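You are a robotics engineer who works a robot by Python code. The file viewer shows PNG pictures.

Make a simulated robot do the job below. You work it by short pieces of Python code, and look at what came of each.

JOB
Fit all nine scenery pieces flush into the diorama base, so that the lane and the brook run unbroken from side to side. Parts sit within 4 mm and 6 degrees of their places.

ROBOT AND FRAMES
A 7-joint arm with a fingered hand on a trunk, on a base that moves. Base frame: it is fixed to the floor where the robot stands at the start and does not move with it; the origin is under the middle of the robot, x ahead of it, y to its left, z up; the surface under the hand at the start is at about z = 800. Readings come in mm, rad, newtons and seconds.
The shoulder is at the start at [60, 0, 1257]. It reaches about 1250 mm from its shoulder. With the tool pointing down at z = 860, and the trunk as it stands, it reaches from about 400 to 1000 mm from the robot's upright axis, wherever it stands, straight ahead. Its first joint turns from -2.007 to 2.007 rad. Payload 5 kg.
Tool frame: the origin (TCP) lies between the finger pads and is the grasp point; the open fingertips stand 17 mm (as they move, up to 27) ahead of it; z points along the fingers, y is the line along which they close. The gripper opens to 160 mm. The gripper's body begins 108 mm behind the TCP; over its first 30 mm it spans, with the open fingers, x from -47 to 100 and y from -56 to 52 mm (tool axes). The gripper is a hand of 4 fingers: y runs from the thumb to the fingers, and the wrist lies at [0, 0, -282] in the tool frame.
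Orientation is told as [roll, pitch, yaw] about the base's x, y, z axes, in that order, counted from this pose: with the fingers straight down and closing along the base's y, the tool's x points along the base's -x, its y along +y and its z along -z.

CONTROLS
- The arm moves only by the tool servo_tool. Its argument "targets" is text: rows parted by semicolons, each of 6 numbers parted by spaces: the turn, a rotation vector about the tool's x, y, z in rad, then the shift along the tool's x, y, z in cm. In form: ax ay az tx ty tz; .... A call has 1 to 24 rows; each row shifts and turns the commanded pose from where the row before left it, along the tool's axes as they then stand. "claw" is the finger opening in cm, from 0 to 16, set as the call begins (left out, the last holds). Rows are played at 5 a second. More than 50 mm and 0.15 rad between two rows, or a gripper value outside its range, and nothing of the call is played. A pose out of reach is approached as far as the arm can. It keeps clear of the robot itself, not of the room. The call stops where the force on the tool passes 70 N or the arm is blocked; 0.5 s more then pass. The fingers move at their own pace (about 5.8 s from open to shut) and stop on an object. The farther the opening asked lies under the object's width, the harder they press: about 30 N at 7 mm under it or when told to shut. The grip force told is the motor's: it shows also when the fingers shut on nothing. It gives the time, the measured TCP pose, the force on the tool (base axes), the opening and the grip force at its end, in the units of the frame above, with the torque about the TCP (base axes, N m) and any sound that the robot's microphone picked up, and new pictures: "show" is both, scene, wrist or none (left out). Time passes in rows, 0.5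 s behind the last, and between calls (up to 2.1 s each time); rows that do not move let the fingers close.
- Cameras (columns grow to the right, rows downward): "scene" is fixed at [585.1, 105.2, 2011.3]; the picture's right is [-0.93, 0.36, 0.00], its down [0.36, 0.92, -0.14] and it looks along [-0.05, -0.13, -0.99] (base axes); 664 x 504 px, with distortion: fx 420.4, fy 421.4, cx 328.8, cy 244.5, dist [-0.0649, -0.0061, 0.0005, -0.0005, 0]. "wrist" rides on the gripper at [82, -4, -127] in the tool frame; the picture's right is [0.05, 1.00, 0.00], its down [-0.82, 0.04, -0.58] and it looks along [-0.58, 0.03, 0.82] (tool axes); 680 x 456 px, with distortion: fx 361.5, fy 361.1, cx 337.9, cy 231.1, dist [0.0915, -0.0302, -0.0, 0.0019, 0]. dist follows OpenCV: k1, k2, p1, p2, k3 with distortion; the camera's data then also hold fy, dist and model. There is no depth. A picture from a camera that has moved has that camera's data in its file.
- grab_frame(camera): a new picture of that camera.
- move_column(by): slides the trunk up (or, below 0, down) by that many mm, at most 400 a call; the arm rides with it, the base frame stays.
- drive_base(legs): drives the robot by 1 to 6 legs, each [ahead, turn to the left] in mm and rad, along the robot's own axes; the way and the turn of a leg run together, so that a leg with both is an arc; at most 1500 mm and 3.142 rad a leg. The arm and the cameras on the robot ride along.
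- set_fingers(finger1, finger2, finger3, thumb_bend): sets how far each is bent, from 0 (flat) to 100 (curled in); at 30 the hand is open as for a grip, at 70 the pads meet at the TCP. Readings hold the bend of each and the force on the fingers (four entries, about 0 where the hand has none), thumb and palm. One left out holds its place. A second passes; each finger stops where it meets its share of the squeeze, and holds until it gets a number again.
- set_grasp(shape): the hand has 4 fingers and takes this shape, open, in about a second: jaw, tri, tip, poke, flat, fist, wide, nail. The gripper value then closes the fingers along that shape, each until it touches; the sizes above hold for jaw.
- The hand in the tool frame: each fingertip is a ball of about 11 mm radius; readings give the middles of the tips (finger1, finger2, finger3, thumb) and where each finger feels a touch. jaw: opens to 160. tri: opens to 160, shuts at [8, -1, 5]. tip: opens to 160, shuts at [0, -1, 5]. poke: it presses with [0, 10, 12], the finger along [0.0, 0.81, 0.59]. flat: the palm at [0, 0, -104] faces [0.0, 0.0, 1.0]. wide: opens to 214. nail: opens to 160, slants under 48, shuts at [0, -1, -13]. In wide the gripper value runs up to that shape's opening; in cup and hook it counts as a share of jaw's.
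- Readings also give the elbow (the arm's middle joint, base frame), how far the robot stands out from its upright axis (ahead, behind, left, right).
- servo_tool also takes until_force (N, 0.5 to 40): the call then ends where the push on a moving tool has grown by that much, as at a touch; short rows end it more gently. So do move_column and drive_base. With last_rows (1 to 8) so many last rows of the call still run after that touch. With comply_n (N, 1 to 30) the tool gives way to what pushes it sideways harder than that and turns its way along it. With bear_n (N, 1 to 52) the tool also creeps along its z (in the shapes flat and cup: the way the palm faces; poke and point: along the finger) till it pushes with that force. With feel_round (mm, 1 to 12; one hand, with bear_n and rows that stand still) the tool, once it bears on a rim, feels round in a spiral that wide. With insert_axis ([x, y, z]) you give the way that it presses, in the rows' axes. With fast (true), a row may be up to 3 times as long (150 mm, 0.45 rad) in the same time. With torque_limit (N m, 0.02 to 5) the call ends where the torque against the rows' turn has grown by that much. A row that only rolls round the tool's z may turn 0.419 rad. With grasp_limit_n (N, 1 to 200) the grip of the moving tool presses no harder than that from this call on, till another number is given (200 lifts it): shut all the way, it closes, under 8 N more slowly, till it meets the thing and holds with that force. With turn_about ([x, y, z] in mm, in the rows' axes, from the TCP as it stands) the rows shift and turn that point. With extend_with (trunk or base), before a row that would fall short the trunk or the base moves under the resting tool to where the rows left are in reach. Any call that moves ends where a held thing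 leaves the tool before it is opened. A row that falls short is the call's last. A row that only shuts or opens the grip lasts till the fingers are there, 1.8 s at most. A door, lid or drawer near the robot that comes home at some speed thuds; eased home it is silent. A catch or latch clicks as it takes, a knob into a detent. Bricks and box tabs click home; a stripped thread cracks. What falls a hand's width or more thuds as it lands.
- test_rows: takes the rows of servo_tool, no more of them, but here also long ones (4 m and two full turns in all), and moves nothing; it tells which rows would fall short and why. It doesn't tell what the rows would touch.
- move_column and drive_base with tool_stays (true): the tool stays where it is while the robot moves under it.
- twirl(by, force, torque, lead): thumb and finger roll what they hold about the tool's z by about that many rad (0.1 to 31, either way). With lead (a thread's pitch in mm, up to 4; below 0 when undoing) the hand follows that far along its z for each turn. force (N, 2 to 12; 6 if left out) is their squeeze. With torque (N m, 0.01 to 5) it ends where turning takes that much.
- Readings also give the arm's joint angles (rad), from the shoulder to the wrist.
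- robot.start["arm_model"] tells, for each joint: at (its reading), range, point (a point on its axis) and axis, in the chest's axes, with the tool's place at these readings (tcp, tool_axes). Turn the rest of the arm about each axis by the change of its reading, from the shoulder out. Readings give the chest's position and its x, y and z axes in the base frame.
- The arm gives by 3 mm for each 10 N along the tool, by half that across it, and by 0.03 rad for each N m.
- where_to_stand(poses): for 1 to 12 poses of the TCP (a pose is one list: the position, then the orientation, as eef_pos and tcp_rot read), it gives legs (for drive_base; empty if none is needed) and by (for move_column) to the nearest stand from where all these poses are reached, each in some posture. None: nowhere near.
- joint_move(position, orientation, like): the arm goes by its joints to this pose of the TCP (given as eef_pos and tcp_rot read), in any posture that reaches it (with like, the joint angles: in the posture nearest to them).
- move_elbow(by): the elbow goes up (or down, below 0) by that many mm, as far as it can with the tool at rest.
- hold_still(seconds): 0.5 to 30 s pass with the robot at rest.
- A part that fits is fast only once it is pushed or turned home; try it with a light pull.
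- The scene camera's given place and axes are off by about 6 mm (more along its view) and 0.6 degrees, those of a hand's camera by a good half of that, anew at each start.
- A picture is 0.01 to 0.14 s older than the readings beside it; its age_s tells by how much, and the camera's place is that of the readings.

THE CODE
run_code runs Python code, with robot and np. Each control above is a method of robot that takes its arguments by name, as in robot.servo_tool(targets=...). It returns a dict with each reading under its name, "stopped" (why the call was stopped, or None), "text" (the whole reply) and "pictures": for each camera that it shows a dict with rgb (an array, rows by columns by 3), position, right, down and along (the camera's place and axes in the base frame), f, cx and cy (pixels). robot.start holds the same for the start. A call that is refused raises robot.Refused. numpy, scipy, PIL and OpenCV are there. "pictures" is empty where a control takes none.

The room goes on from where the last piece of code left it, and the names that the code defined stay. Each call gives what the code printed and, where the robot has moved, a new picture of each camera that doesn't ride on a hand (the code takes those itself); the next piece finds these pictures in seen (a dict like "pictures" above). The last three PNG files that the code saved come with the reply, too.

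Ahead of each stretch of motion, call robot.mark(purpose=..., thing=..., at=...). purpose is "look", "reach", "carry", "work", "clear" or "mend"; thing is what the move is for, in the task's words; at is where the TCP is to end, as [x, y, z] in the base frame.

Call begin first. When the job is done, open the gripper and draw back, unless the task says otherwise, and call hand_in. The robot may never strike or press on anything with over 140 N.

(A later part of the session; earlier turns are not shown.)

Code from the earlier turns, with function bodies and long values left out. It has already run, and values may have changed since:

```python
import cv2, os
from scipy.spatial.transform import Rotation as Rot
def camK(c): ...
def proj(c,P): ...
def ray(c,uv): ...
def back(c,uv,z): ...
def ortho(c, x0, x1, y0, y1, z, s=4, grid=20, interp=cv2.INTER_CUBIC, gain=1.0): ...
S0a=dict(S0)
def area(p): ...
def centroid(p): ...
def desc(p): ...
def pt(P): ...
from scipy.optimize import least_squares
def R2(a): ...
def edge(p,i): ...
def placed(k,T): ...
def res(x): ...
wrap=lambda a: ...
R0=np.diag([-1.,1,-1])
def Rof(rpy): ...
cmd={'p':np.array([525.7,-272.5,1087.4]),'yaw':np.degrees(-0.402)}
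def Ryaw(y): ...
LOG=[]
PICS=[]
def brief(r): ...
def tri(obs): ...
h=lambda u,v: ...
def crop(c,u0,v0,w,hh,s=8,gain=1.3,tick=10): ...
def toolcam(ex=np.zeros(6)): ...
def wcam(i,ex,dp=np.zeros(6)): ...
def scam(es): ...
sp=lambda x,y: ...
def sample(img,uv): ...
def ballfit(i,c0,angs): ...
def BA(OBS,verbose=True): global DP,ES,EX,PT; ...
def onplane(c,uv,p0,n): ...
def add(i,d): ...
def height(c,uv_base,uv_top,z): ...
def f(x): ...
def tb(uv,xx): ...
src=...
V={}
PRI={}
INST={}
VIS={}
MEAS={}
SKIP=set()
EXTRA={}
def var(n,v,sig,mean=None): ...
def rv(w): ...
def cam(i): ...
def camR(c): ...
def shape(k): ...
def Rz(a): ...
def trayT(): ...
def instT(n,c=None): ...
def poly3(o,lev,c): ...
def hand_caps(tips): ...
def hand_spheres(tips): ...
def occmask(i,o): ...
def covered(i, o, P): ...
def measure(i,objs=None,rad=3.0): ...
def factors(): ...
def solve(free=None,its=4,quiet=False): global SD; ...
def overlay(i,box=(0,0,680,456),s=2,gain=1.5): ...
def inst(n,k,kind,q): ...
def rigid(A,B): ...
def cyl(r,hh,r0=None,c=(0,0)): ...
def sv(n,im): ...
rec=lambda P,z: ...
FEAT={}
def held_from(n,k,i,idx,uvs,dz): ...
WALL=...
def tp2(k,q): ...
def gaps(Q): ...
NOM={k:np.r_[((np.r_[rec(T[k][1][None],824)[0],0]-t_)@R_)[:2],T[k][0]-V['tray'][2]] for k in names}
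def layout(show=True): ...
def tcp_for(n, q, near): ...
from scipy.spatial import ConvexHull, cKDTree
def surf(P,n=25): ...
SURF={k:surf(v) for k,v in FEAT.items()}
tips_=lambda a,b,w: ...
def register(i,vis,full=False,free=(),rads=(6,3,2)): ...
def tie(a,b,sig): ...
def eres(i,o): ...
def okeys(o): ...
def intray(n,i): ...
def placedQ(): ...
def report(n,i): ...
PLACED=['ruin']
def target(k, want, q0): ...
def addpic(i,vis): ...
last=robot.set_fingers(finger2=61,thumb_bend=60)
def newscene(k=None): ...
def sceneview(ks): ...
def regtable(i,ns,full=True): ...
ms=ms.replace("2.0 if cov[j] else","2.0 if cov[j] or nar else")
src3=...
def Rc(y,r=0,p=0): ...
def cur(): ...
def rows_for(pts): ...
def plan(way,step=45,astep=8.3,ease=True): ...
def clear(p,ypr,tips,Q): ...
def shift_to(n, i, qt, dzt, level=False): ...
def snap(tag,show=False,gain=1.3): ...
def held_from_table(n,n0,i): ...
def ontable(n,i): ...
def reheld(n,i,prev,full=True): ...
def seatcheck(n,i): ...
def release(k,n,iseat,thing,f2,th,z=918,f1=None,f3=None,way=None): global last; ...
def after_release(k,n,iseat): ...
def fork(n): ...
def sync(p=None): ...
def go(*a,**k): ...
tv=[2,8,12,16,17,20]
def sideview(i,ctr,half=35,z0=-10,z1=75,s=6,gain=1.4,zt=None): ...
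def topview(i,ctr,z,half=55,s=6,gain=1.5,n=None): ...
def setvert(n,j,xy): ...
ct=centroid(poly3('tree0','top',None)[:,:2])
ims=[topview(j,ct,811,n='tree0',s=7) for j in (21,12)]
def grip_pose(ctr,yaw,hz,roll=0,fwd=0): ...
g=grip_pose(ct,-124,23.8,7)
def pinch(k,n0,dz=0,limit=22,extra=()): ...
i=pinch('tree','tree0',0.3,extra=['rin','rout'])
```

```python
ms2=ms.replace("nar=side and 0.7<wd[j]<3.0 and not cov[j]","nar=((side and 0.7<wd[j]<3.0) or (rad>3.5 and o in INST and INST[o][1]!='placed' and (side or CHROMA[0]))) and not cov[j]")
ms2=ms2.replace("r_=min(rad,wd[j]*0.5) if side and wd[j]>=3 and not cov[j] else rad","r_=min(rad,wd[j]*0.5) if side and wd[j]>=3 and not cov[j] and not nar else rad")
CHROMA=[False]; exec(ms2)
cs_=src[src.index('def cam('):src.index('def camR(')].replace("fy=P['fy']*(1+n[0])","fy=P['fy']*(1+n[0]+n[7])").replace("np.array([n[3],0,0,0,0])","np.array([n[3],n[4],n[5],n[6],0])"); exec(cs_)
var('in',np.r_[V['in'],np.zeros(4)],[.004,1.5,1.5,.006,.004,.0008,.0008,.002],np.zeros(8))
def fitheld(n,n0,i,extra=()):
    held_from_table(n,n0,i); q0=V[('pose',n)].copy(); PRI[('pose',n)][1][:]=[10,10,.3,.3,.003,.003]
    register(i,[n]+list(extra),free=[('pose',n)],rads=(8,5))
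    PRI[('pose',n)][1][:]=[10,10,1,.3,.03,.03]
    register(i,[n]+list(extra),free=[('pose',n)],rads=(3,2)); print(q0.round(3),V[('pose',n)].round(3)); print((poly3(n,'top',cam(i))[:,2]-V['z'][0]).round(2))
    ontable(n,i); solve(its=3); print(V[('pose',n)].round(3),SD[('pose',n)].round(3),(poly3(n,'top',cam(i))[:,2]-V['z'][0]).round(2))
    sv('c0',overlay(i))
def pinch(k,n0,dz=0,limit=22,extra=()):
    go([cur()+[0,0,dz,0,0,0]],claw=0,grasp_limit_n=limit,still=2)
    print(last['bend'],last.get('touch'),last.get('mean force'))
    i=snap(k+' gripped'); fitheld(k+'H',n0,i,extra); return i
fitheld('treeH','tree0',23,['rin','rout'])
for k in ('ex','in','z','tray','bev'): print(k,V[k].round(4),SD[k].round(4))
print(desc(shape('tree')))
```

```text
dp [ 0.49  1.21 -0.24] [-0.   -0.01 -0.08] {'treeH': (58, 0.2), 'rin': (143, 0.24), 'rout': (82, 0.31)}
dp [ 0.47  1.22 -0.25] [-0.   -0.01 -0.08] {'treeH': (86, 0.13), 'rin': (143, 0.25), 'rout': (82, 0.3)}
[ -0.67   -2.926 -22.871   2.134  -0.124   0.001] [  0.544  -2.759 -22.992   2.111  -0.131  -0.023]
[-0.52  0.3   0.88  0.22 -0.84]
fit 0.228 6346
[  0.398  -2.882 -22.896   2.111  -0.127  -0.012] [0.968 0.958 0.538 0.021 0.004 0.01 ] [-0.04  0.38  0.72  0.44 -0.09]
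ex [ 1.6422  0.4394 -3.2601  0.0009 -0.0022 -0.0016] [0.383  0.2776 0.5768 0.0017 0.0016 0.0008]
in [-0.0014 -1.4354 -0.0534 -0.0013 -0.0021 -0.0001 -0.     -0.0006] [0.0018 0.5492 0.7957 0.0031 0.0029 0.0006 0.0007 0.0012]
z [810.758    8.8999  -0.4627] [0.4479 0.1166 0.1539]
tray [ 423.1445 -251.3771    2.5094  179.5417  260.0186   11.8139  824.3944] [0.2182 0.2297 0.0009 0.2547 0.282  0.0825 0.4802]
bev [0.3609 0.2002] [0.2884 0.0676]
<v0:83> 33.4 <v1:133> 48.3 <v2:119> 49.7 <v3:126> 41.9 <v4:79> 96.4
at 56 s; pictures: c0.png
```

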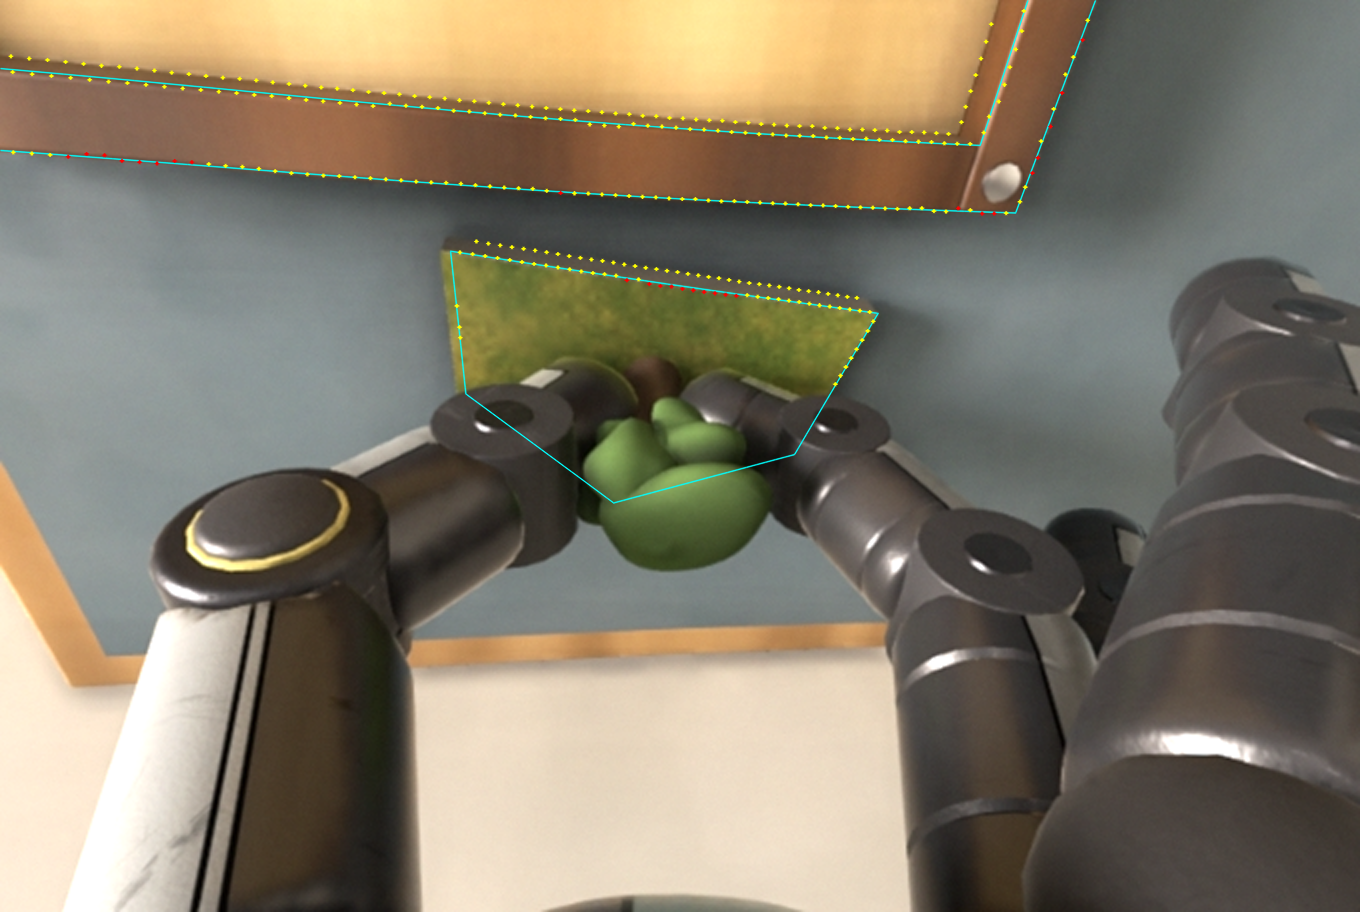

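```python
EXTRA.pop(('treeH','table'))
PRI[('pose','treeH')][1][:]=[10,10,3,.3,.05,.05]
CHROMA[0]=True
for rad in (7,7,5):
    measure(23,['treeH'],rad=rad); MEAS[(23,'treeH')][:,4]=4; solve([('pose','treeH')],its=6,quiet=True); MEAS[(23,'treeH')][:,4]=1; solve([('pose','treeH')],its=6,quiet=True)
CHROMA[0]=False
register(23,['treeH','rin','rout'],free=[('pose','treeH')],rads=(3,2))
print(V[('pose','treeH')].round(3),SD[('pose','treeH')].round(3),(poly3('treeH','top',cam(23))[:,2]-V['z'][0]).round(2))
sv('c0',np.vstack([overlay(j,(210,110,240,110),5) for j in (22,23)]))
```

```text
dp [ 0.24  0.81 -0.17] [-0.01 -0.   -0.05] {'treeH': (94, 0.12), 'rin': (143, 0.25), 'rout': (82, 0.29)}
[ -0.78   -4.135 -19.919   2.118  -0.112  -0.029] [0.245 0.307 0.692 0.01  0.027 0.014] [1.35 2.34 3.77 3.95 2.95]
at 56 s; pictures: c0.png
```

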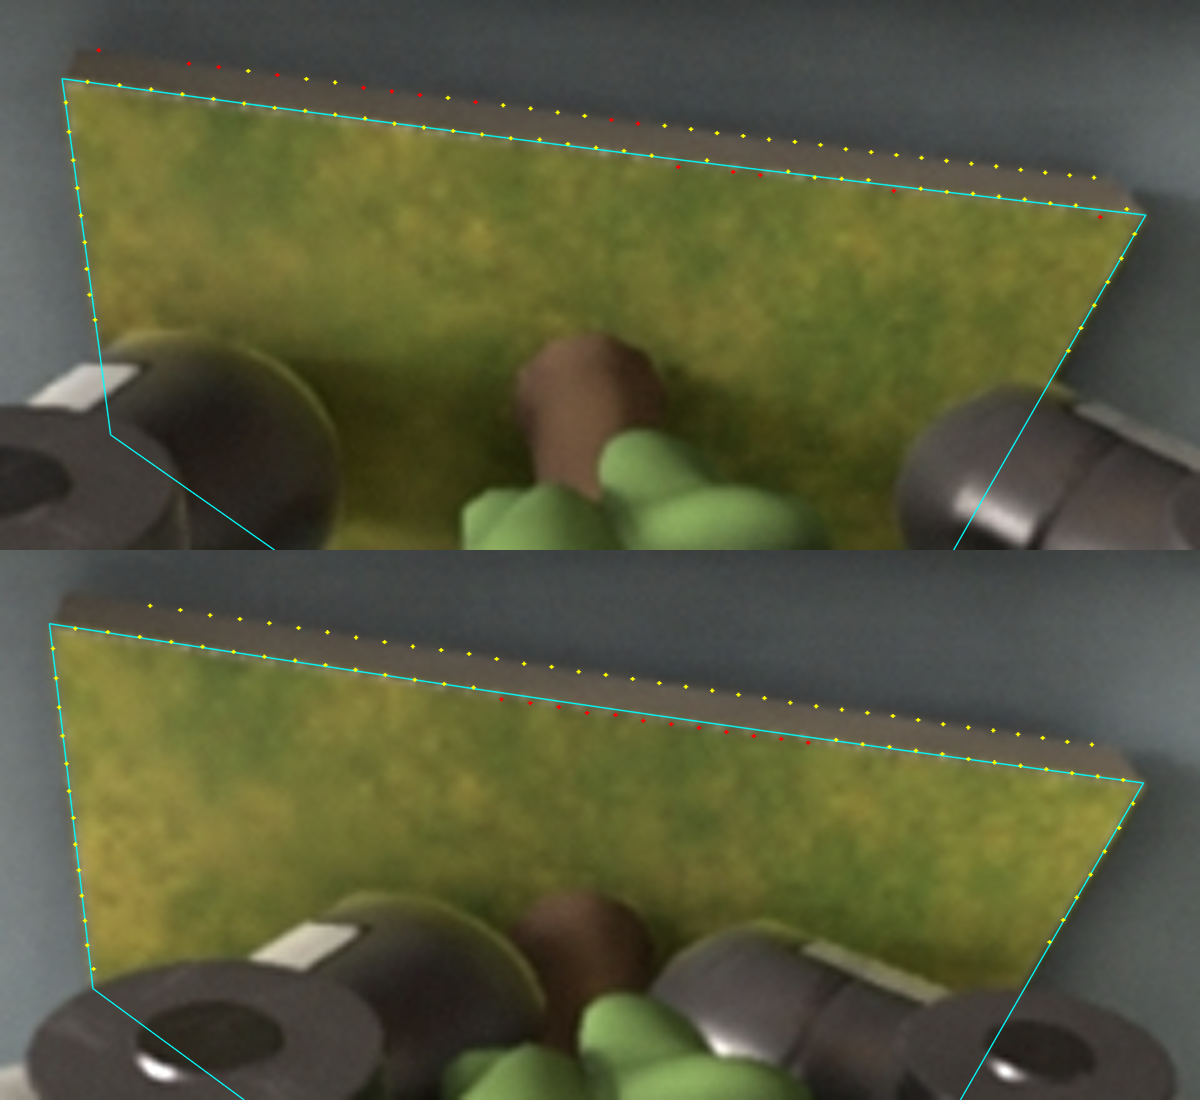

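```python
ps=src3[src3.index('def plan('):src3.index('def go(')].replace("if ease and n>=3: wt[0]=wt[-1]=0.5","""if ease=='soft':
            j=np.arange(n); wt=np.minimum(1,np.minimum(0.22*1.7**j,0.09*1.6**j[::-1]))
        elif ease and n>=3: wt[0]=wt[-1]=0.5""")
exec(ps)
qg=target('tree',{'wall3':0.0,'ruin':0.0},NOM['tree'])
tg=shift_to('treeH',23,qg+[4.5,5,0],4.5); print(np.round(tg,1))
for dz in (40,20,0): print(clear(np.array(tg[:3])+[0,0,dz],tg[3:],tips_(95,95,48),placedQ()))
robot.mark(purpose='carry',thing='scenery piece with the tree',at=[round(x,1) for x in shift_to('treeH',23,qg,0)[:3]])
go([[*cmd['p'][:2],885],[tg[0],tg[1],888,*tg[3:]],tg],step=35,ease='soft')
i=snap('tree low'); print(last['bend'])
def lowcheck(n,i,prev):
    inst(n,INST[prev][0],'held',V[('pose',prev)]); tie(prev,n,[.5,.5,.2,.02,.01,.02])
    for e in range(len(shape(INST[n][0]))): SKIP.add((i,n,e,'bot'))
    register(i,[n,'rin','rout']+PLACED,True,[('pose',n)],rads=(3.4,3,2)); print('slip',(V[('pose',n)]-V[('pose',prev)]).round(3)); sv('c0',overlay(i)); return report(n,i)
lowcheck('treeH2',i,'treeH')
```

```text
target [ 23.63 134.36] -230.78 res [ 0.07 -0.07 -0.22  0.22]
[ 316.8 -348.3  849.3 -208.2    7.     0. ]
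{}
{}
{}
t 60.0 pos [315.3, -348.6, 847.8] rot [  6.82   0.06 152.01] F [-1.0, -0.9, 0.3] w 10.1 ff 22.3 [0.1, 18.8, 0.1, 0.0, 18.9, 0.1] stop None | cmd [ 316.8 -348.3  849.3] -208.15
pic 24 tree low
[27.0, 70.0, 27.0, 66.0]
fit 0.235 6753
fit 0.235 6755
dp [ 1.01  0.34 -0.19] [-0.08 -0.11 -0.06] {'treeH2': (58, 0.29), 'rin': (150, 0.2), 'rout': (109, 0.5), 'ruin': (72, 0.3), 'wellP+': (13, 0.94)}
slip [-0.028 -0.025 -0.014 -0.001 -0.     0.002]
tree at [ 28.44 139.37] 129.31 dz 3.17 tilt [-1.01 -0.56] {'ruin': [3.7, 4.22], 'wall3': [4.77, 4.82]}
at 60 s; pictures: scene, c0.png
```

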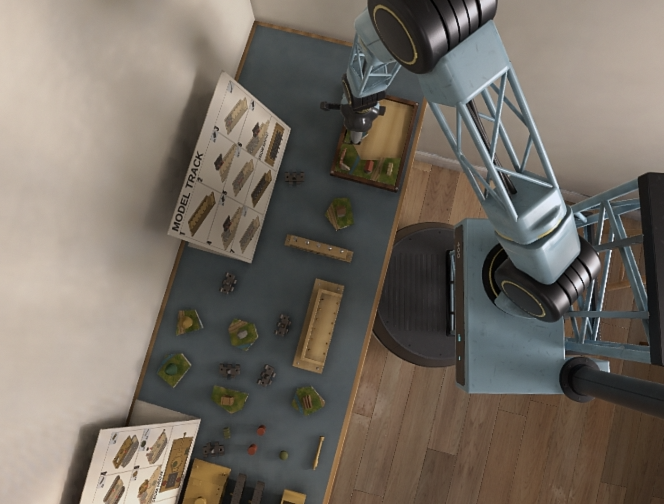

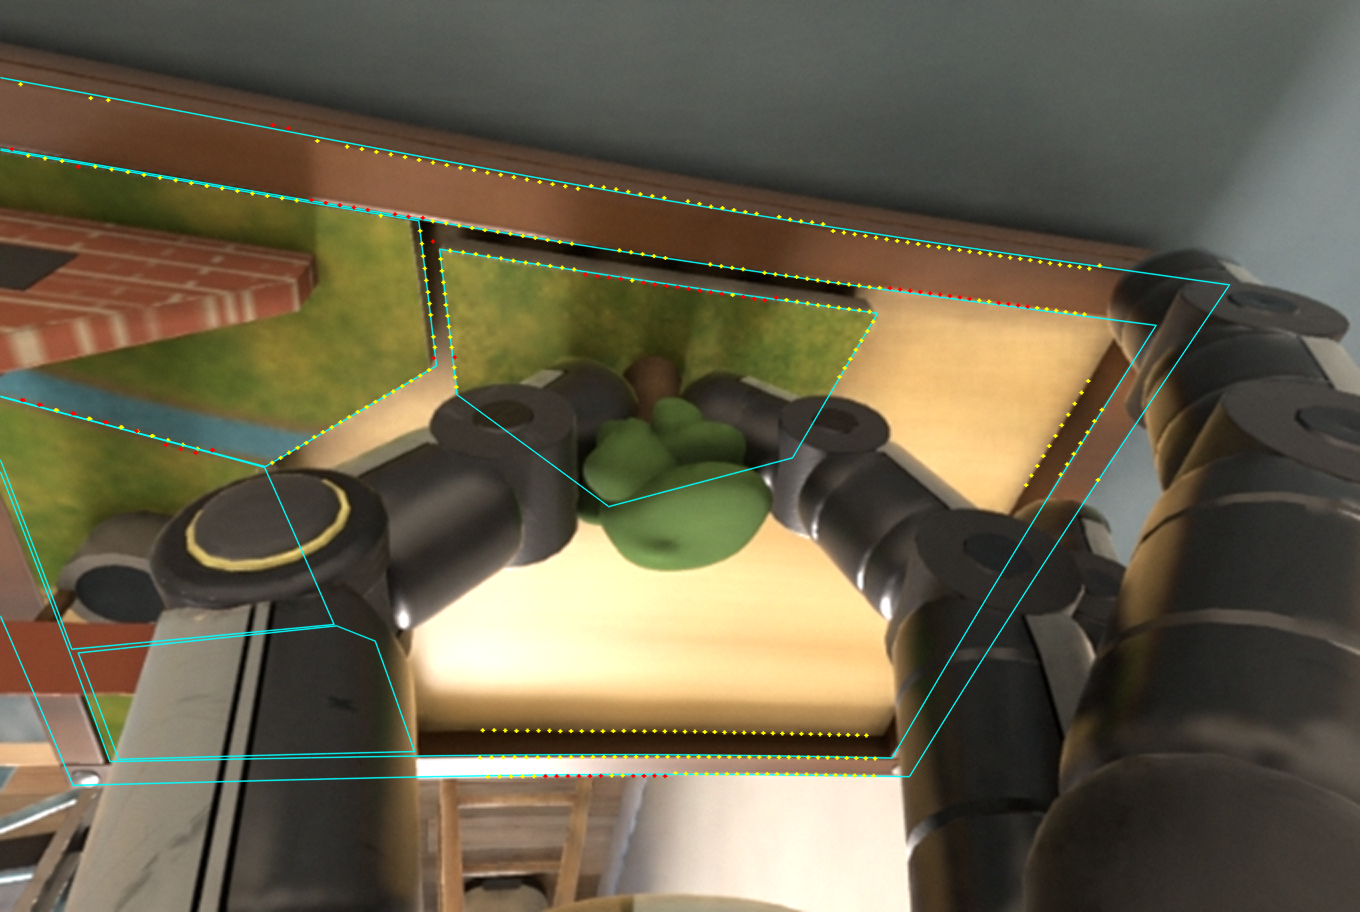

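```python
def slide_seat(n,i,qg,thing,press=0.8,dz1=1.2,level=False,step=2.5):
    t1=shift_to(n,i,qg,dz1,level); t2=shift_to(n,i,qg,-press,level)
    robot.mark(purpose='work',thing=thing,at=[round(x,1) for x in t2[:3]])
    go([t1,t2],step=step,still=2); R,_=trayT(); print('force in tray axes',(np.array(last.get('mean force',last['force']))@R).round(1),(np.array(last['ft_torque'])@R).round(2))
    j=snap(n+' seated',show=True); seatcheck(n,j); return j
qg=target('tree',{'wall3':0.0,'ruin':0.0},NOM['tree'])
j=slide_seat('treeH2',24,qg,'scenery piece with the tree',dz1=1.5)
```

```text
target [ 23.64 134.77] -230.81 res [ 0.08 -0.08 -0.23  0.22]
t 61.5 pos [321.6, -348.1, 845.1] rot [  6.82   0.06 152.01] F [-1.1, -0.9, 2.1] w 10.2 ff 22.0 [0.1, 20.4, 0.0, 0.0, 19.3, 0.0] stop None | cmd [ 323.4 -347.4  845.3] -208.27
force in tray axes [0.1 1.2 2.9] [-0.03  0.    0.01]
pic 25 treeH2 seated
dp [ 0.28  0.3  -0.58] [-0.05  0.01 -0.09] {'rin': (111, 0.11), 'rout': (96, 0.15), 'ruin': (49, 0.84), 'wellP+': (15, 1.06)}
tree at [ 24.25 135.72] 129.27 dz 0.08 tilt [-1.13 -0.61] {'ruin': [0.61, 1.11], 'wall3': [0.62, 0.61]}
at 62 s; pictures: scene, w25.png
```

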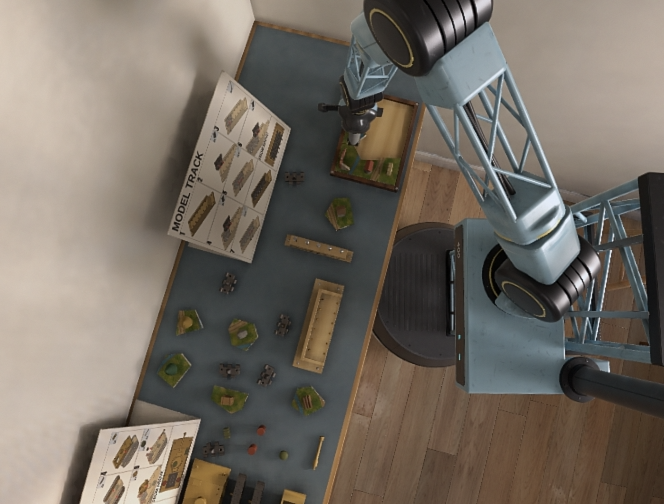

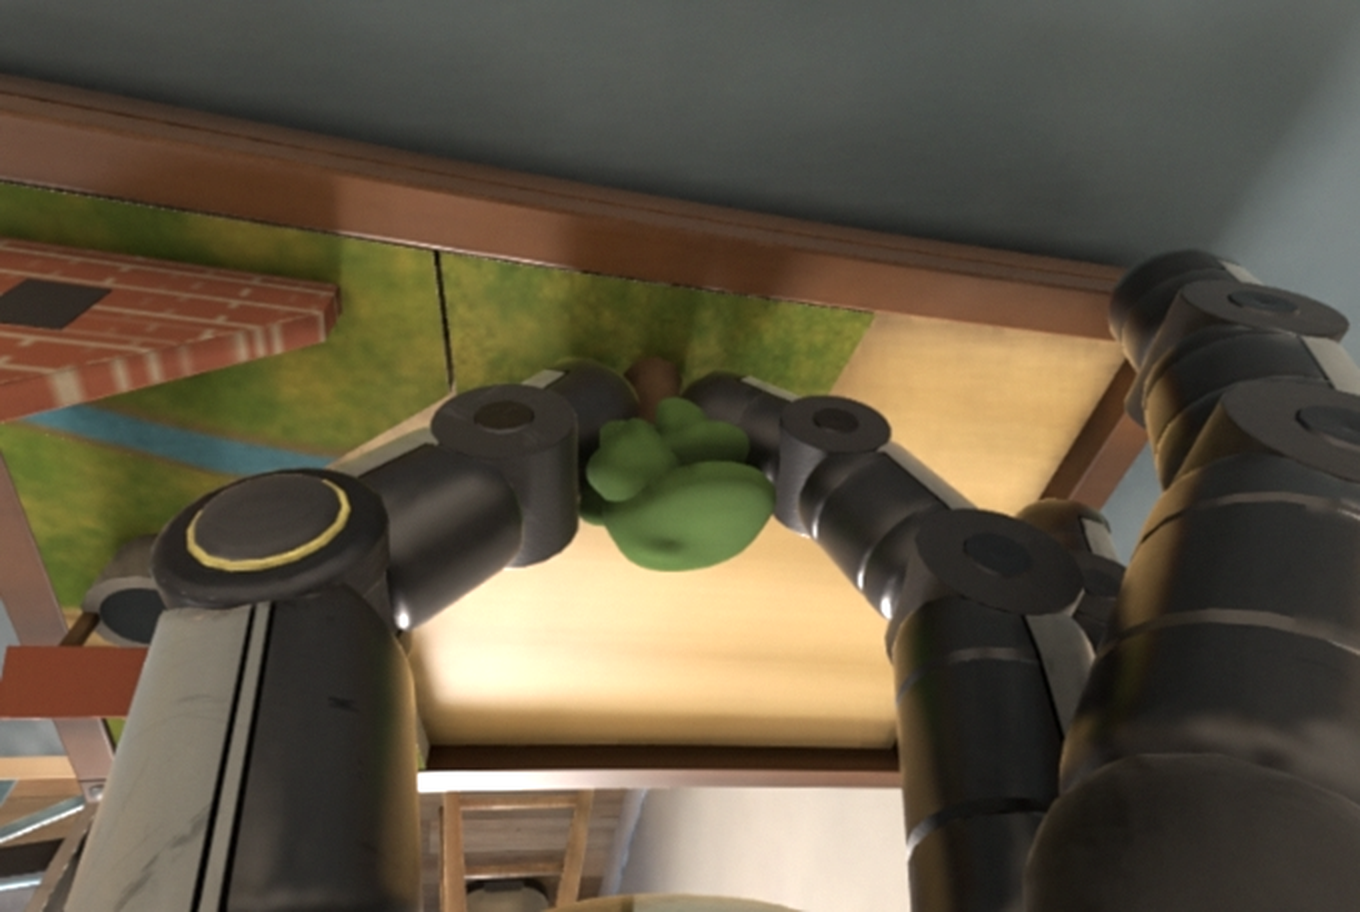

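```python
def run_pts(pts,**kw):
    global last
    pts=np.array(pts); assert len(pts)<=24,len(pts)
    r=robot.servo_tool(targets=rows_for(pts),**kw)
    cmd['p']=pts[-1,:3].copy(); cmd['yaw'],cmd['roll'],cmd['pitch']=pts[-1,3:]
    last=r; LOG.append((cur(),r)); brief(r)
    if r['stopped']: sync(); print(r['text'])
    return r
def letgo(thing,claw,ups,z=925,lat=(0,0)):
    robot.mark(purpose='clear',thing=thing,at=[round(cmd['p'][0],1),round(cmd['p'][1],1),z])
    R,_=trayT(); c0=cur(); c0[:3]+=R@np.r_[lat,0]; zs=[c0[2]+u for u in ups]; d=5
    while zs[-1]<z-1e-6: zs.append(min(z,zs[-1]+d)); d=min(d*1.7,25)
    return run_pts([[c0[0],c0[1],zz,*c0[3:]] for zz in zs],claw=claw)
letgo('scenery piece with the tree',4.8,[0.8,1.3,2,2.7,3.4,4.2,5,6],lat=(-0.3,-0.7))
i=after_release('tree','treeH2',25)
```

```text
t 64.6 pos [322.2, -347.4, 924.2] rot [  6.82   0.06 151.89] F [-0.3, 0.2, -1.1] w 48.3 ff 0.0 [0.0, 0.0, 0.0, 0.0, 0.1, 0.0] stop None | cmd [ 324.1 -347.1  925. ] -208.27
pic 26 tree placed
fit 0.238 7520
fit 0.237 7516
dp [ 0.46 -0.17 -0.3 ] [-0.05 -0.01 -0.02] {'rin': (147, 0.15), 'rout': (187, 0.37), 'ruin': (62, 0.78), 'wellP+': (26, 0.27), 'gateP': (6, 0.2), 'treeP': (62, 0.2)}
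tree at [ 24.03 134.98] 129.18 dz -0.0 tilt [0. 0.] {'ruin': [-0.08, 0.43], 'wall3': [0.5, 0.29]}
at 65 s; pictures: scene, c0.png
```

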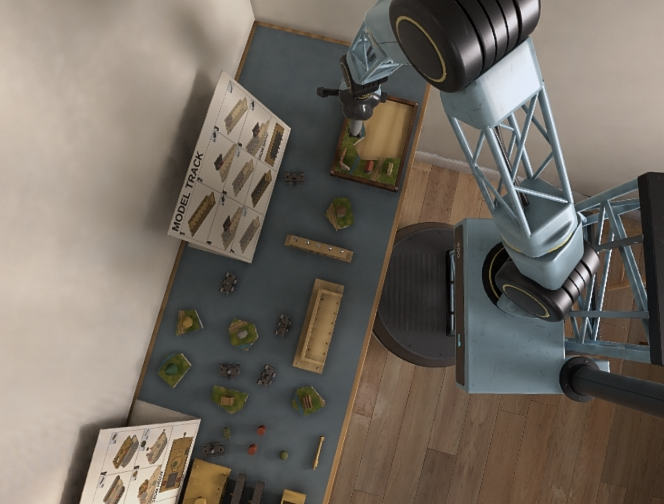

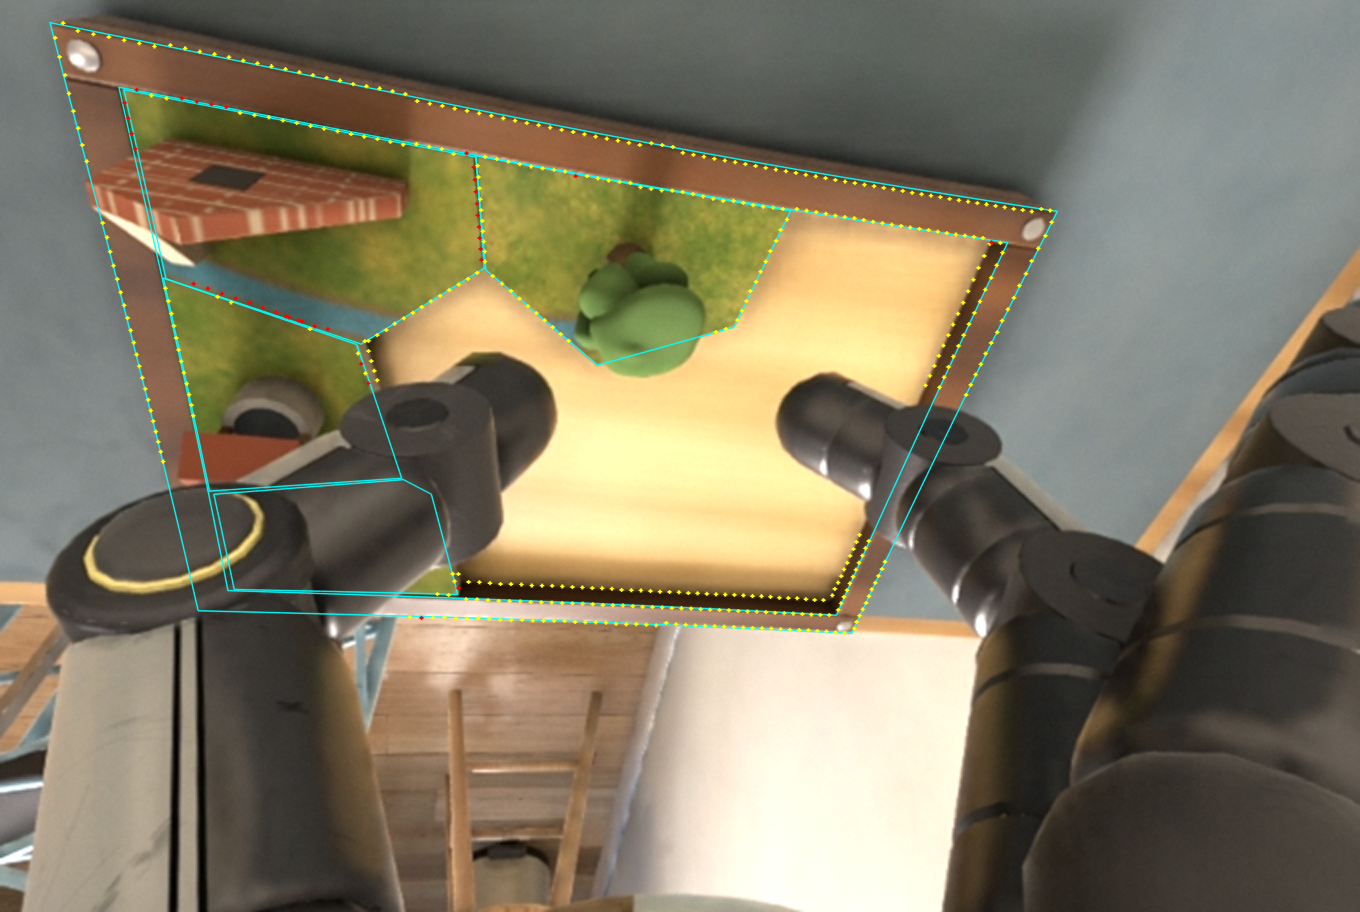

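```python
ms3=ms2.replace("if cov[j] and (lev=='bot' or o=='rin'): continue","if cov[j] and (lev=='bot' or o=='rin' or (o in INST and INST[o][1]=='placed' and not atwall(o,e))): continue")
ms3=ms3.replace("cov=covered(i,o,Pt+nrm*4)","cov=covered(i,o,Pt+nrm*4)&(o not in INST or INST[o][1]=='placed')")
def atwall(o,e): k=INST[o][0]; return (k,e) in [(a,b) for a,b,_ in WALL]+[('ruin',3),('ruin',4)]
exec(ms3)
SKIP.add((24,'ruin',2)); SKIP.add((25,'ruin',2)); SKIP.add((11,'ruin',0)); SKIP.add((10,'ruin',0))
for (j,o) in list(MEAS):
    if o in INST and INST[o][1]=='placed': measure(j,[o],rad=2)
solve(its=3)
for n in PLACED[1:]: report(n,26)
print(shape('ruin').round(2))
cs=newscene()
sv('c0',crop(S0a,225,0,60,50,14,2.0))
sv('c1',ortho(cs,850,1250,-60,400,802,s=2.2,grid=50,gain=1.4))
e=back(cam(13),[h(600,790),h(945,768)],802); nb=np.array([0.8066,-0.591,0]); print('back edge',e.round(),e@nb)
e=back(cam(21),[h(500,538),h(1200,531)],802); ne=np.array([-0.591,-0.8066,0]); print('end edge',e.round(),e@ne)
print('wedge',back(cam(13),[h(590,497),h(661,766)],802).round())
```

```text
fit 0.233 7302
well at [93.4  27.27] -34.0 dz -0.0 tilt [0. 0.] {'ruin': [0.69, 0.49], 'gate': [1.08, -0.22], 'wall0': [0.09, 0.12]}
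gate at [152.75  42.07] 137.41 dz -0.0 tilt [0. 0.] {'well': [1.08, -0.22], 'wall0': [1.18, 2.06], 'wall1': [-0.1, 1.85]}
tree at [ 23.95 134.87] 129.19 dz -0.0 tilt [0. 0.] {'ruin': [0.12, 0.56], 'wall3': [0.43, 0.23]}
[[51.04  0.61]
 [65.64 52.06]
 [33.29 90.26]
 [ 0.49 86.78]
 [ 0.54  0.66]]
back edge [[ 891. -244.  802.]
 [1006.  -90.  802.]] [862.63683764 864.7288432 ]
end edge [[  88. -535.  802.]
 [ 345. -726.  802.]] [379.403122   381.29107023]
wedge [[ 744.  -89.  802.]
 [ 899. -202.  802.]]
at 65 s; pictures: c0.png, c1.png
```

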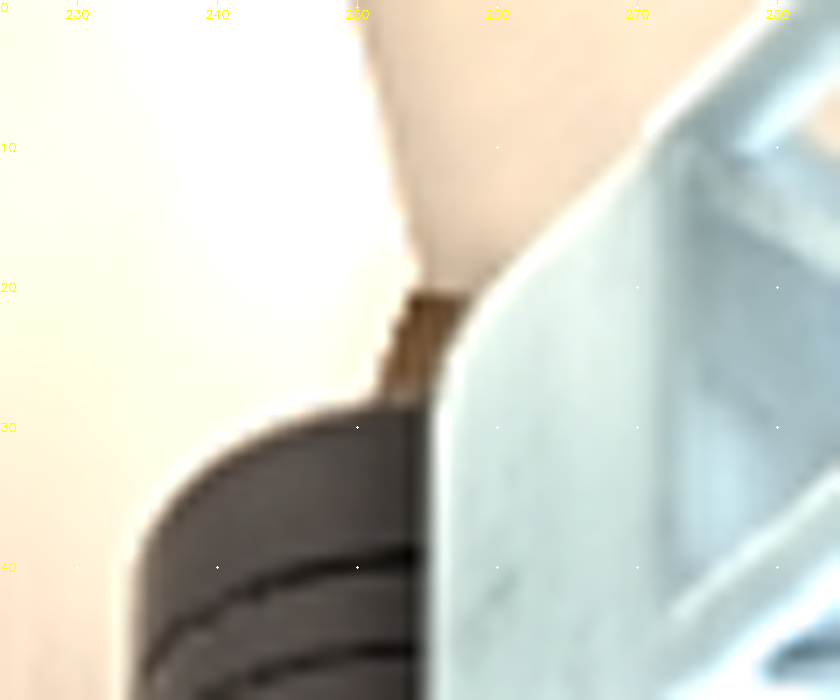

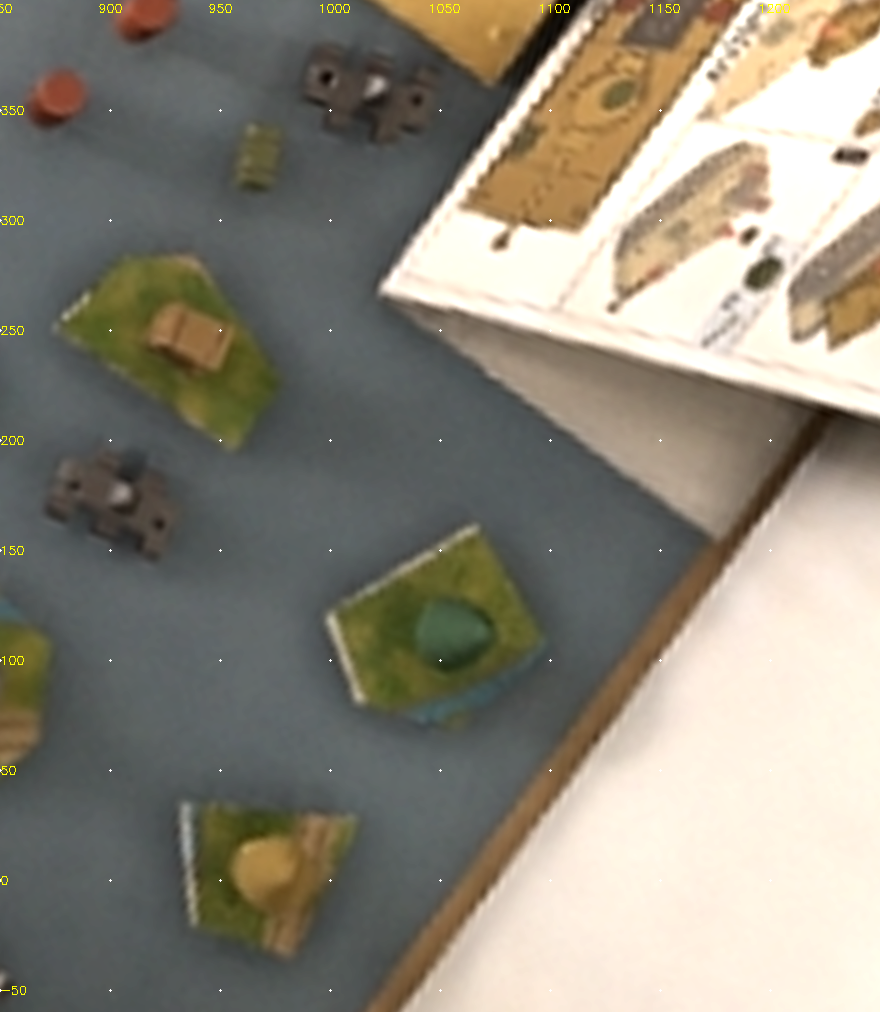

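```python
robot.mark(purpose='reach',thing='scenery piece with the fir',at=[1044.6,110.7,835])
way=[[365,-320,935,-200,0,0],[1005,98,935,16,0,0]]
p1=plan(way[:1],step=45,astep=6,ease=False); n=21
wt=np.minimum(1,0.3*1.6**np.arange(n)[::-1]); tt=np.cumsum(wt)/wt.sum()
pts=np.vstack([p1,np.array(way[0])+tt[:,None]*(np.array(way[1])-np.array(way[0]))])
print(len(pts),robot.test_rows(targets=rows_for(pts))['text'])
try:
    run_pts(pts)
    i=snap('near fir'); addpic(i,['fir0','hay0','crate0']); sv('c0',overlay(i))
except robot.Refused as e: print('refused',e)
```

```text
23 every row is in reach
fingertips at the last pose, as now bent (base frame): [[941.0, 207.0, 947.0], [995.0, 131.0, 928.0], [998.0, 227.0, 949.0], [1014.0, 63.0, 930.0]]
refused row 3 steps farther than a row can; nothing moved
at 65 s; pictures: scene
```

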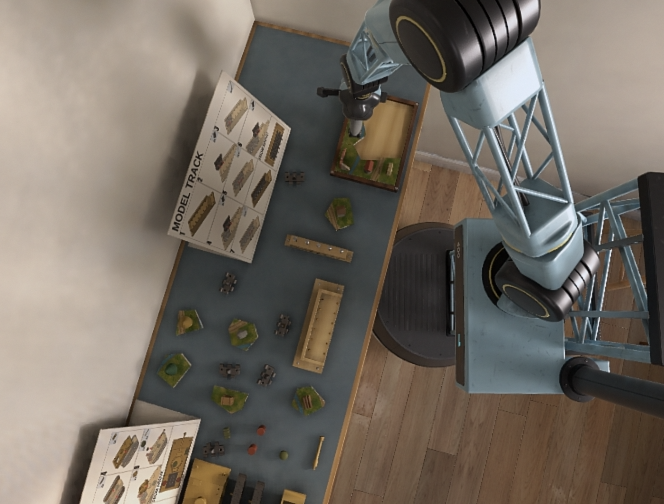

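```python
nb=np.array([0.8066,-0.591,0]); ub=np.array([0.591,0.8066,0])
print('board1 u',back(cam(1),[h(385,186),h(1068,374)],803)@ub,back(cam(1),[h(385,186),h(1068,374)],803)@nb)
BOX={'rack':((375,590),(258,300),872),'jig':((372,470),(360,615),865),'tray':((300,505),(-226,62),827)}
LOOSE=['house0','rock0','logs0','crate0','hay0','fir0']
def envclear(pts,held=None,tips=None,ignore=()):
    S=hand_spheres(tips or last['fingertips']); S[-9:,3]+=3
    S=np.vstack([S,[[82,-4,-135,28],[0,0,-140,60],[-45,0,-170,25],[0,0,-282,75]]])
    if held:
        q=V[('pose',held)]; p=shape(INST[held][0]); P=(np.c_[p,np.full(len(p),-9.)]@(rv([q[4],q[5],0])@Rz(q[3])).T+q[:3])@R0
        P=np.vstack([P,(P+np.roll(P,1,0))/2,P.mean(0),(P+P.mean(0))/2]); S=np.vstack([S,np.c_[P,np.zeros(len(P))]])
    pts=np.vstack([cur(),pts]); out={}
    def upd(k,d): out[k]=min(out.get(k,1e9),round(float(d.min())))
    for a,b in zip(pts[:-1],pts[1:]):
        for t in (.25,.5,.75,1):
            q=a+(b-a)*t; C=S[:,:3]@Rc(*q[3:]).T+q[:3]; n=C@nb; u=C@ub; z=C[:,2]; r=S[:,3]
            upd('backwall',865-n-r); upd('endwall',u+380-r)
            for k,n0,u0,u1 in (('sign1',648,10,369),('sign2',668,819,1300)):
                d1=(z-802)*0.5-(n-n0)*0.866; d2=np.maximum(u0-u,u-u1); upd(k,np.where((d1>0)&(d2>0),np.hypot(d1,d2),np.maximum(d1,d2))-r)
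            for k,(nn,uu,zz) in BOX.items():
                upd(k,np.linalg.norm(np.maximum(0,[np.maximum(nn[0]-n,n-nn[1]),np.maximum(uu[0]-u,u-uu[1]),z-zz]),axis=0)-r)
            for m in LOOSE+PLACED:
                R,T_=instT(m); upd(m,TREES(INST[m][0]).query((C-T_)@R)[0]-r)
    return {k:v for k,v in out.items() if v<25 and k not in ignore}
_T={}
def TREES(k):
    if k not in _T or _T[k][0] is not SURF[k]: _T[k]=(SURF[k],cKDTree(SURF[k]))
    return _T[k][1]
w1=[[680,60,945,-75,0,0]]; w2=[[1005,96,935,21,0,0]]
print(envclear(plan(w1+w2)))
```

```text
board1 u [-51.96627205 370.91458581] [652.65079578 651.82173726]
{}
at 65 s; pictures: none, as the robot has not moved
```

```python
import inspect
robot.mark(purpose='reach',thing='scenery piece with the fir',at=[1044.6,110.7,835])
pts=plan(w1+w2); print(len(pts),envclear(pts))
run_pts(pts[:20]); i1=snap('way to fir')
run_pts(pts[20:]); i=snap('near fir')
addpic(i1,['rock0','fir0','hay0','crate0']); sv('c1',overlay(i1))
addpic(i,['fir0','hay0','crate0']); sv('c0',overlay(i)); print(last['joint angles'])
```

```text
29 {}
t 69.1 pos [768.8, 70.6, 939.5] rot [ -0.34   0.23 -48.59] F [0.0, -0.2, 0.1] w 48.3 ff 0.1 [0.1, 0.0, 0.0, 0.1, 0.0, 0.1] stop None | cmd [769.2  69.9 942.3] -48.65
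pic 27 way to fir
t 71.3 pos [1004.5, 94.9, 932.5] rot [-0.11  0.11 21.08] F [0.6, -0.7, 0.0] w 48.3 ff 0.2 [0.0, 0.0, 0.0, 0.1, 0.1, 0.1] stop None | cmd [1005.   96.  935.] 21.0
pic 28 near fir
[0.077, 1.107, 0.644, 1.302, -0.714, 0.965, -1.635]
at 71 s; pictures: scene, c1.png, c0.png
```

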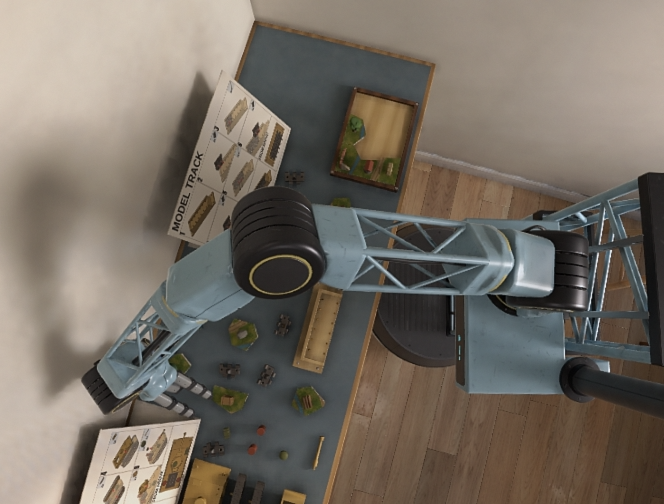

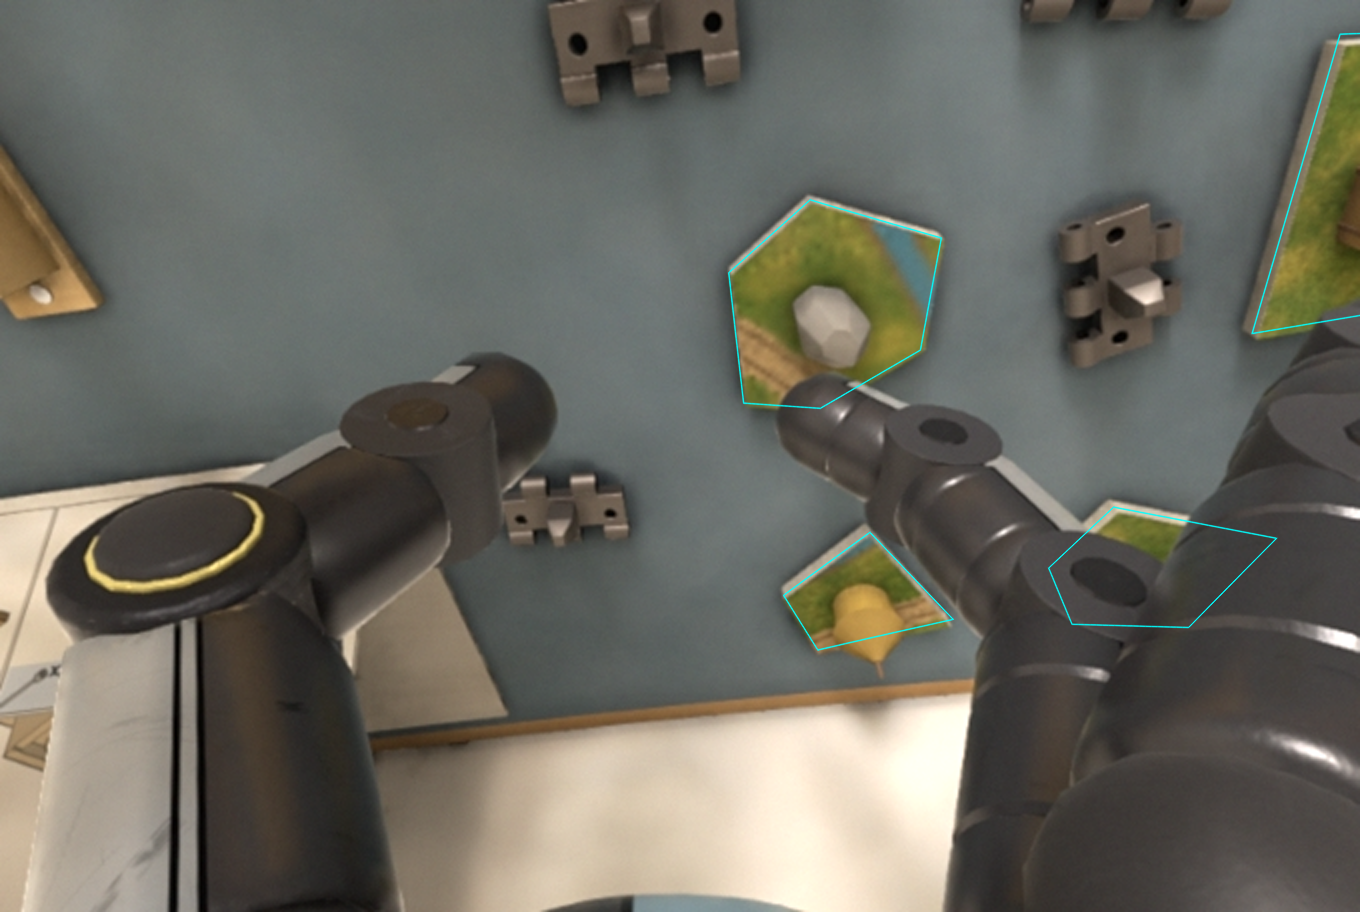

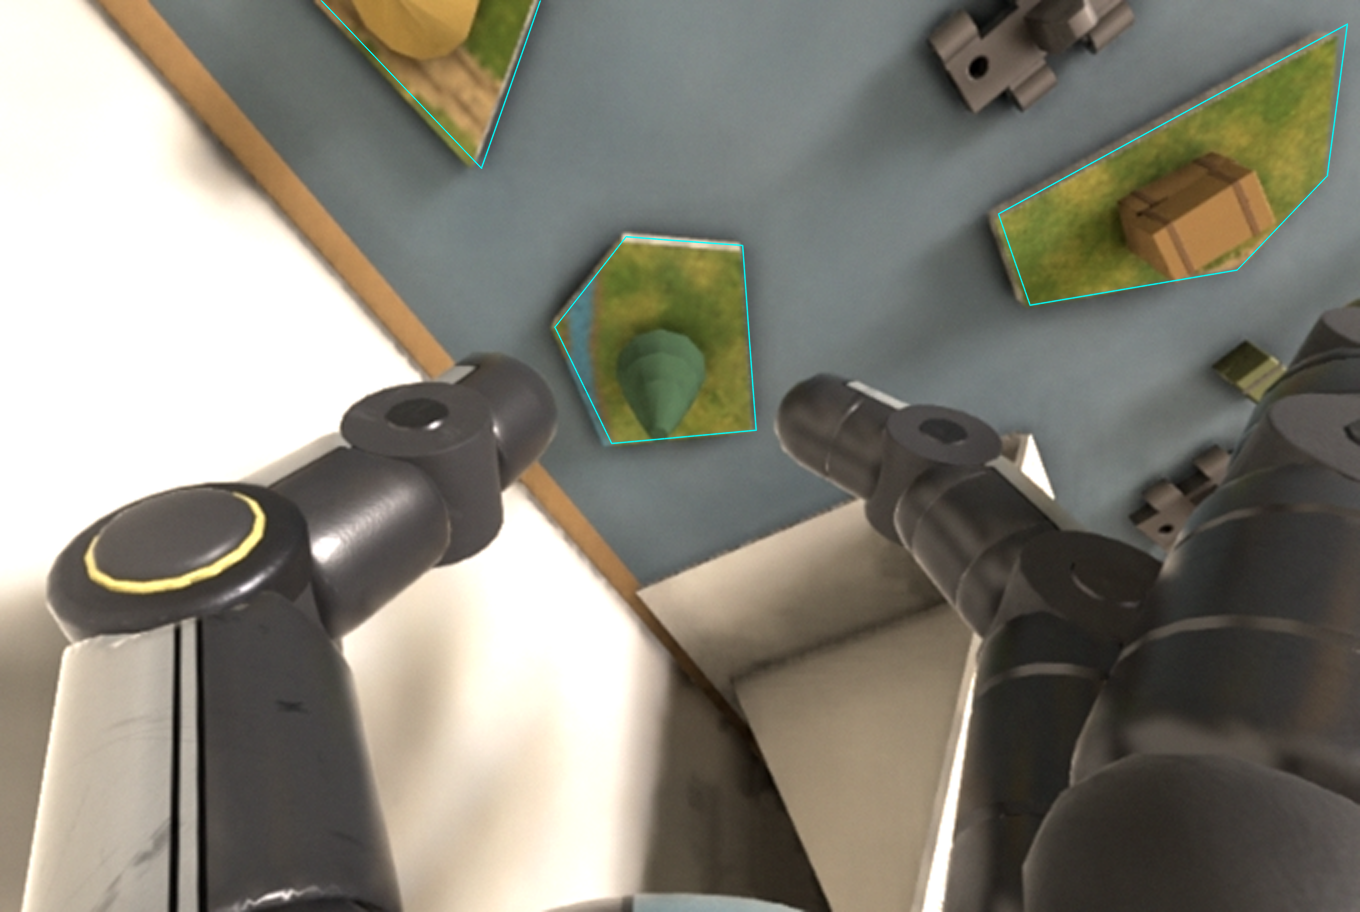

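```python
def resync(j0,pics):
    L=[(c,r) for c,r in LOG[j0:] if not r['stopped'] and np.linalg.norm(r['force'])<2]
    def app(x,c): return rv(x[3:])@(c[:3]-L[0][0][:3])+L[0][0][:3]+x[:3],rv(x[3:])@Rc(*c[3:])
    def f(x):
        o=[x[:3]/1.5,x[3:]/0.004]
        for c,r in L:
            p,R=app(x,c); o+=[(p-r['eef_pos'])/0.8,Rot.from_matrix(R@Rof(r['tcp_rot']).T).as_rotvec()/0.003]
        return np.concatenate(o)
    s=least_squares(f,np.zeros(6)); print('G',s.x[:3].round(2),np.degrees(s.x[3:]).round(2),'rms',np.std(s.fun).round(2))
    def conv(c):
        p,R=app(s.x,c); e=np.degrees(Rot.from_matrix(R@R0).as_euler('xyz')); return np.r_[p,c[3]+wrap(e[2]-c[3]),e[0],e[1]]
    c=conv(cur()); cmd['p']=c[:3]; cmd['yaw'],cmd['roll'],cmd['pitch']=c[3:]
    for j in range(j0,len(LOG)): LOG[j]=(conv(LOG[j][0]),LOG[j][1])
    for j in pics:
        c=conv(PICS[j]['cmd6']); PICS[j]['cmd6']=c; PICS[j]['cmd']=(c[:3],c[3])
        if j in VIS: addpic(j,VIS[j])
J0=max(j for j,l in enumerate(LOG) if l[-1]['stopped'])+1
resync(J0,range(21,29)); print(cur())
for j in (27,28): V[('dp',j)][:]=PRI[('dp',j)][0]
FEAT['fir']=np.vstack([cyl(17,14),[[0,0,56]]]); FEAT['hay']=np.vstack([cyl(17,18,14),[[0,0,46]]])
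regtable(28,['fir0','hay0','crate0'],False); regtable(27,['rock0','fir0','hay0','crate0'])
for j in (27,28): measure(j,rad=2.5)
solve(its=2)
cf=centroid(poly3('fir0','top',None)[:,:2]); ch=centroid(poly3('hay0','top',None)[:,:2]); print(cf,ch)
sv('c0',overlay(28,(140,0,540,240),3)); sv('c1',np.hstack([crop(PICS[28],300,155,60,75,10,2),crop(PICS[27],400,275,70,75,10)]))
sv('c2',np.hstack([sideview(28,cf,z0=-30,gain=2),sideview(27,ch,z0=-30),sideview('s',cf,z0=-30,gain=2)]))
```

```text
G [-0.93 -0.39 -0.77] [-0.08  0.06  0.01] rms 0.72
[1004.05275992   95.72557064  932.58453246   21.00515181   -0.05238112    0.08610216]
fir0 [1045.454  109.45    -0.013] <v0:90> 75.7 <v1:102> 41.6 <v2:126> 43.2 <v3:122> 55.7 <v4:100> 62.6 [19 22  5 13 14]
hay0 [965.739   2.236  -0.021] <v0:83> 55.5 <v1:111> 45.6 <v2:98> 70.1 <v3:69> 76.5 [ 0  0 14 14]
crate0 [928.052 241.2     0.004] <v0:82> 97.3 <v1:88> 37.0 <v2:113> 66.7 <v3:126> 32.9 <v4:132> 43.0 [46  9  9  1  9]
fit 0.231 7625
rock0 [832.354  89.179  -0.016] <v0:109> 50.0 <v1:120> 37.4 <v2:124> 56.3 <v3:104> 32.2 <v4:138> 45.1 <v5:125> 42.8 [ 7 18 28  1  4 10]
fir0 [1045.816  109.365   -0.013] <v0:90> 75.8 <v1:102> 41.6 <v2:126> 43.3 <v3:122> 55.7 <v4:100> 62.6 [11]
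hay0 [965.929   2.697  -0.012] <v0:81> 55.0 <v1:111> 45.6 <v2:99> 68.6 <v3:69> 77.7 [18  8  3]
crate0 [928.414 241.34    0.005] <v0:81> 97.4 <v1:88> 36.9 <v2:113> 66.7 <v3:126> 32.9 <v4:132> 43.1 [40]
fit 0.231 7629
[1045.94848656  109.48030022] [965.84361963   2.76798927]
at 71 s; pictures: c0.png, c1.png, c2.png
```

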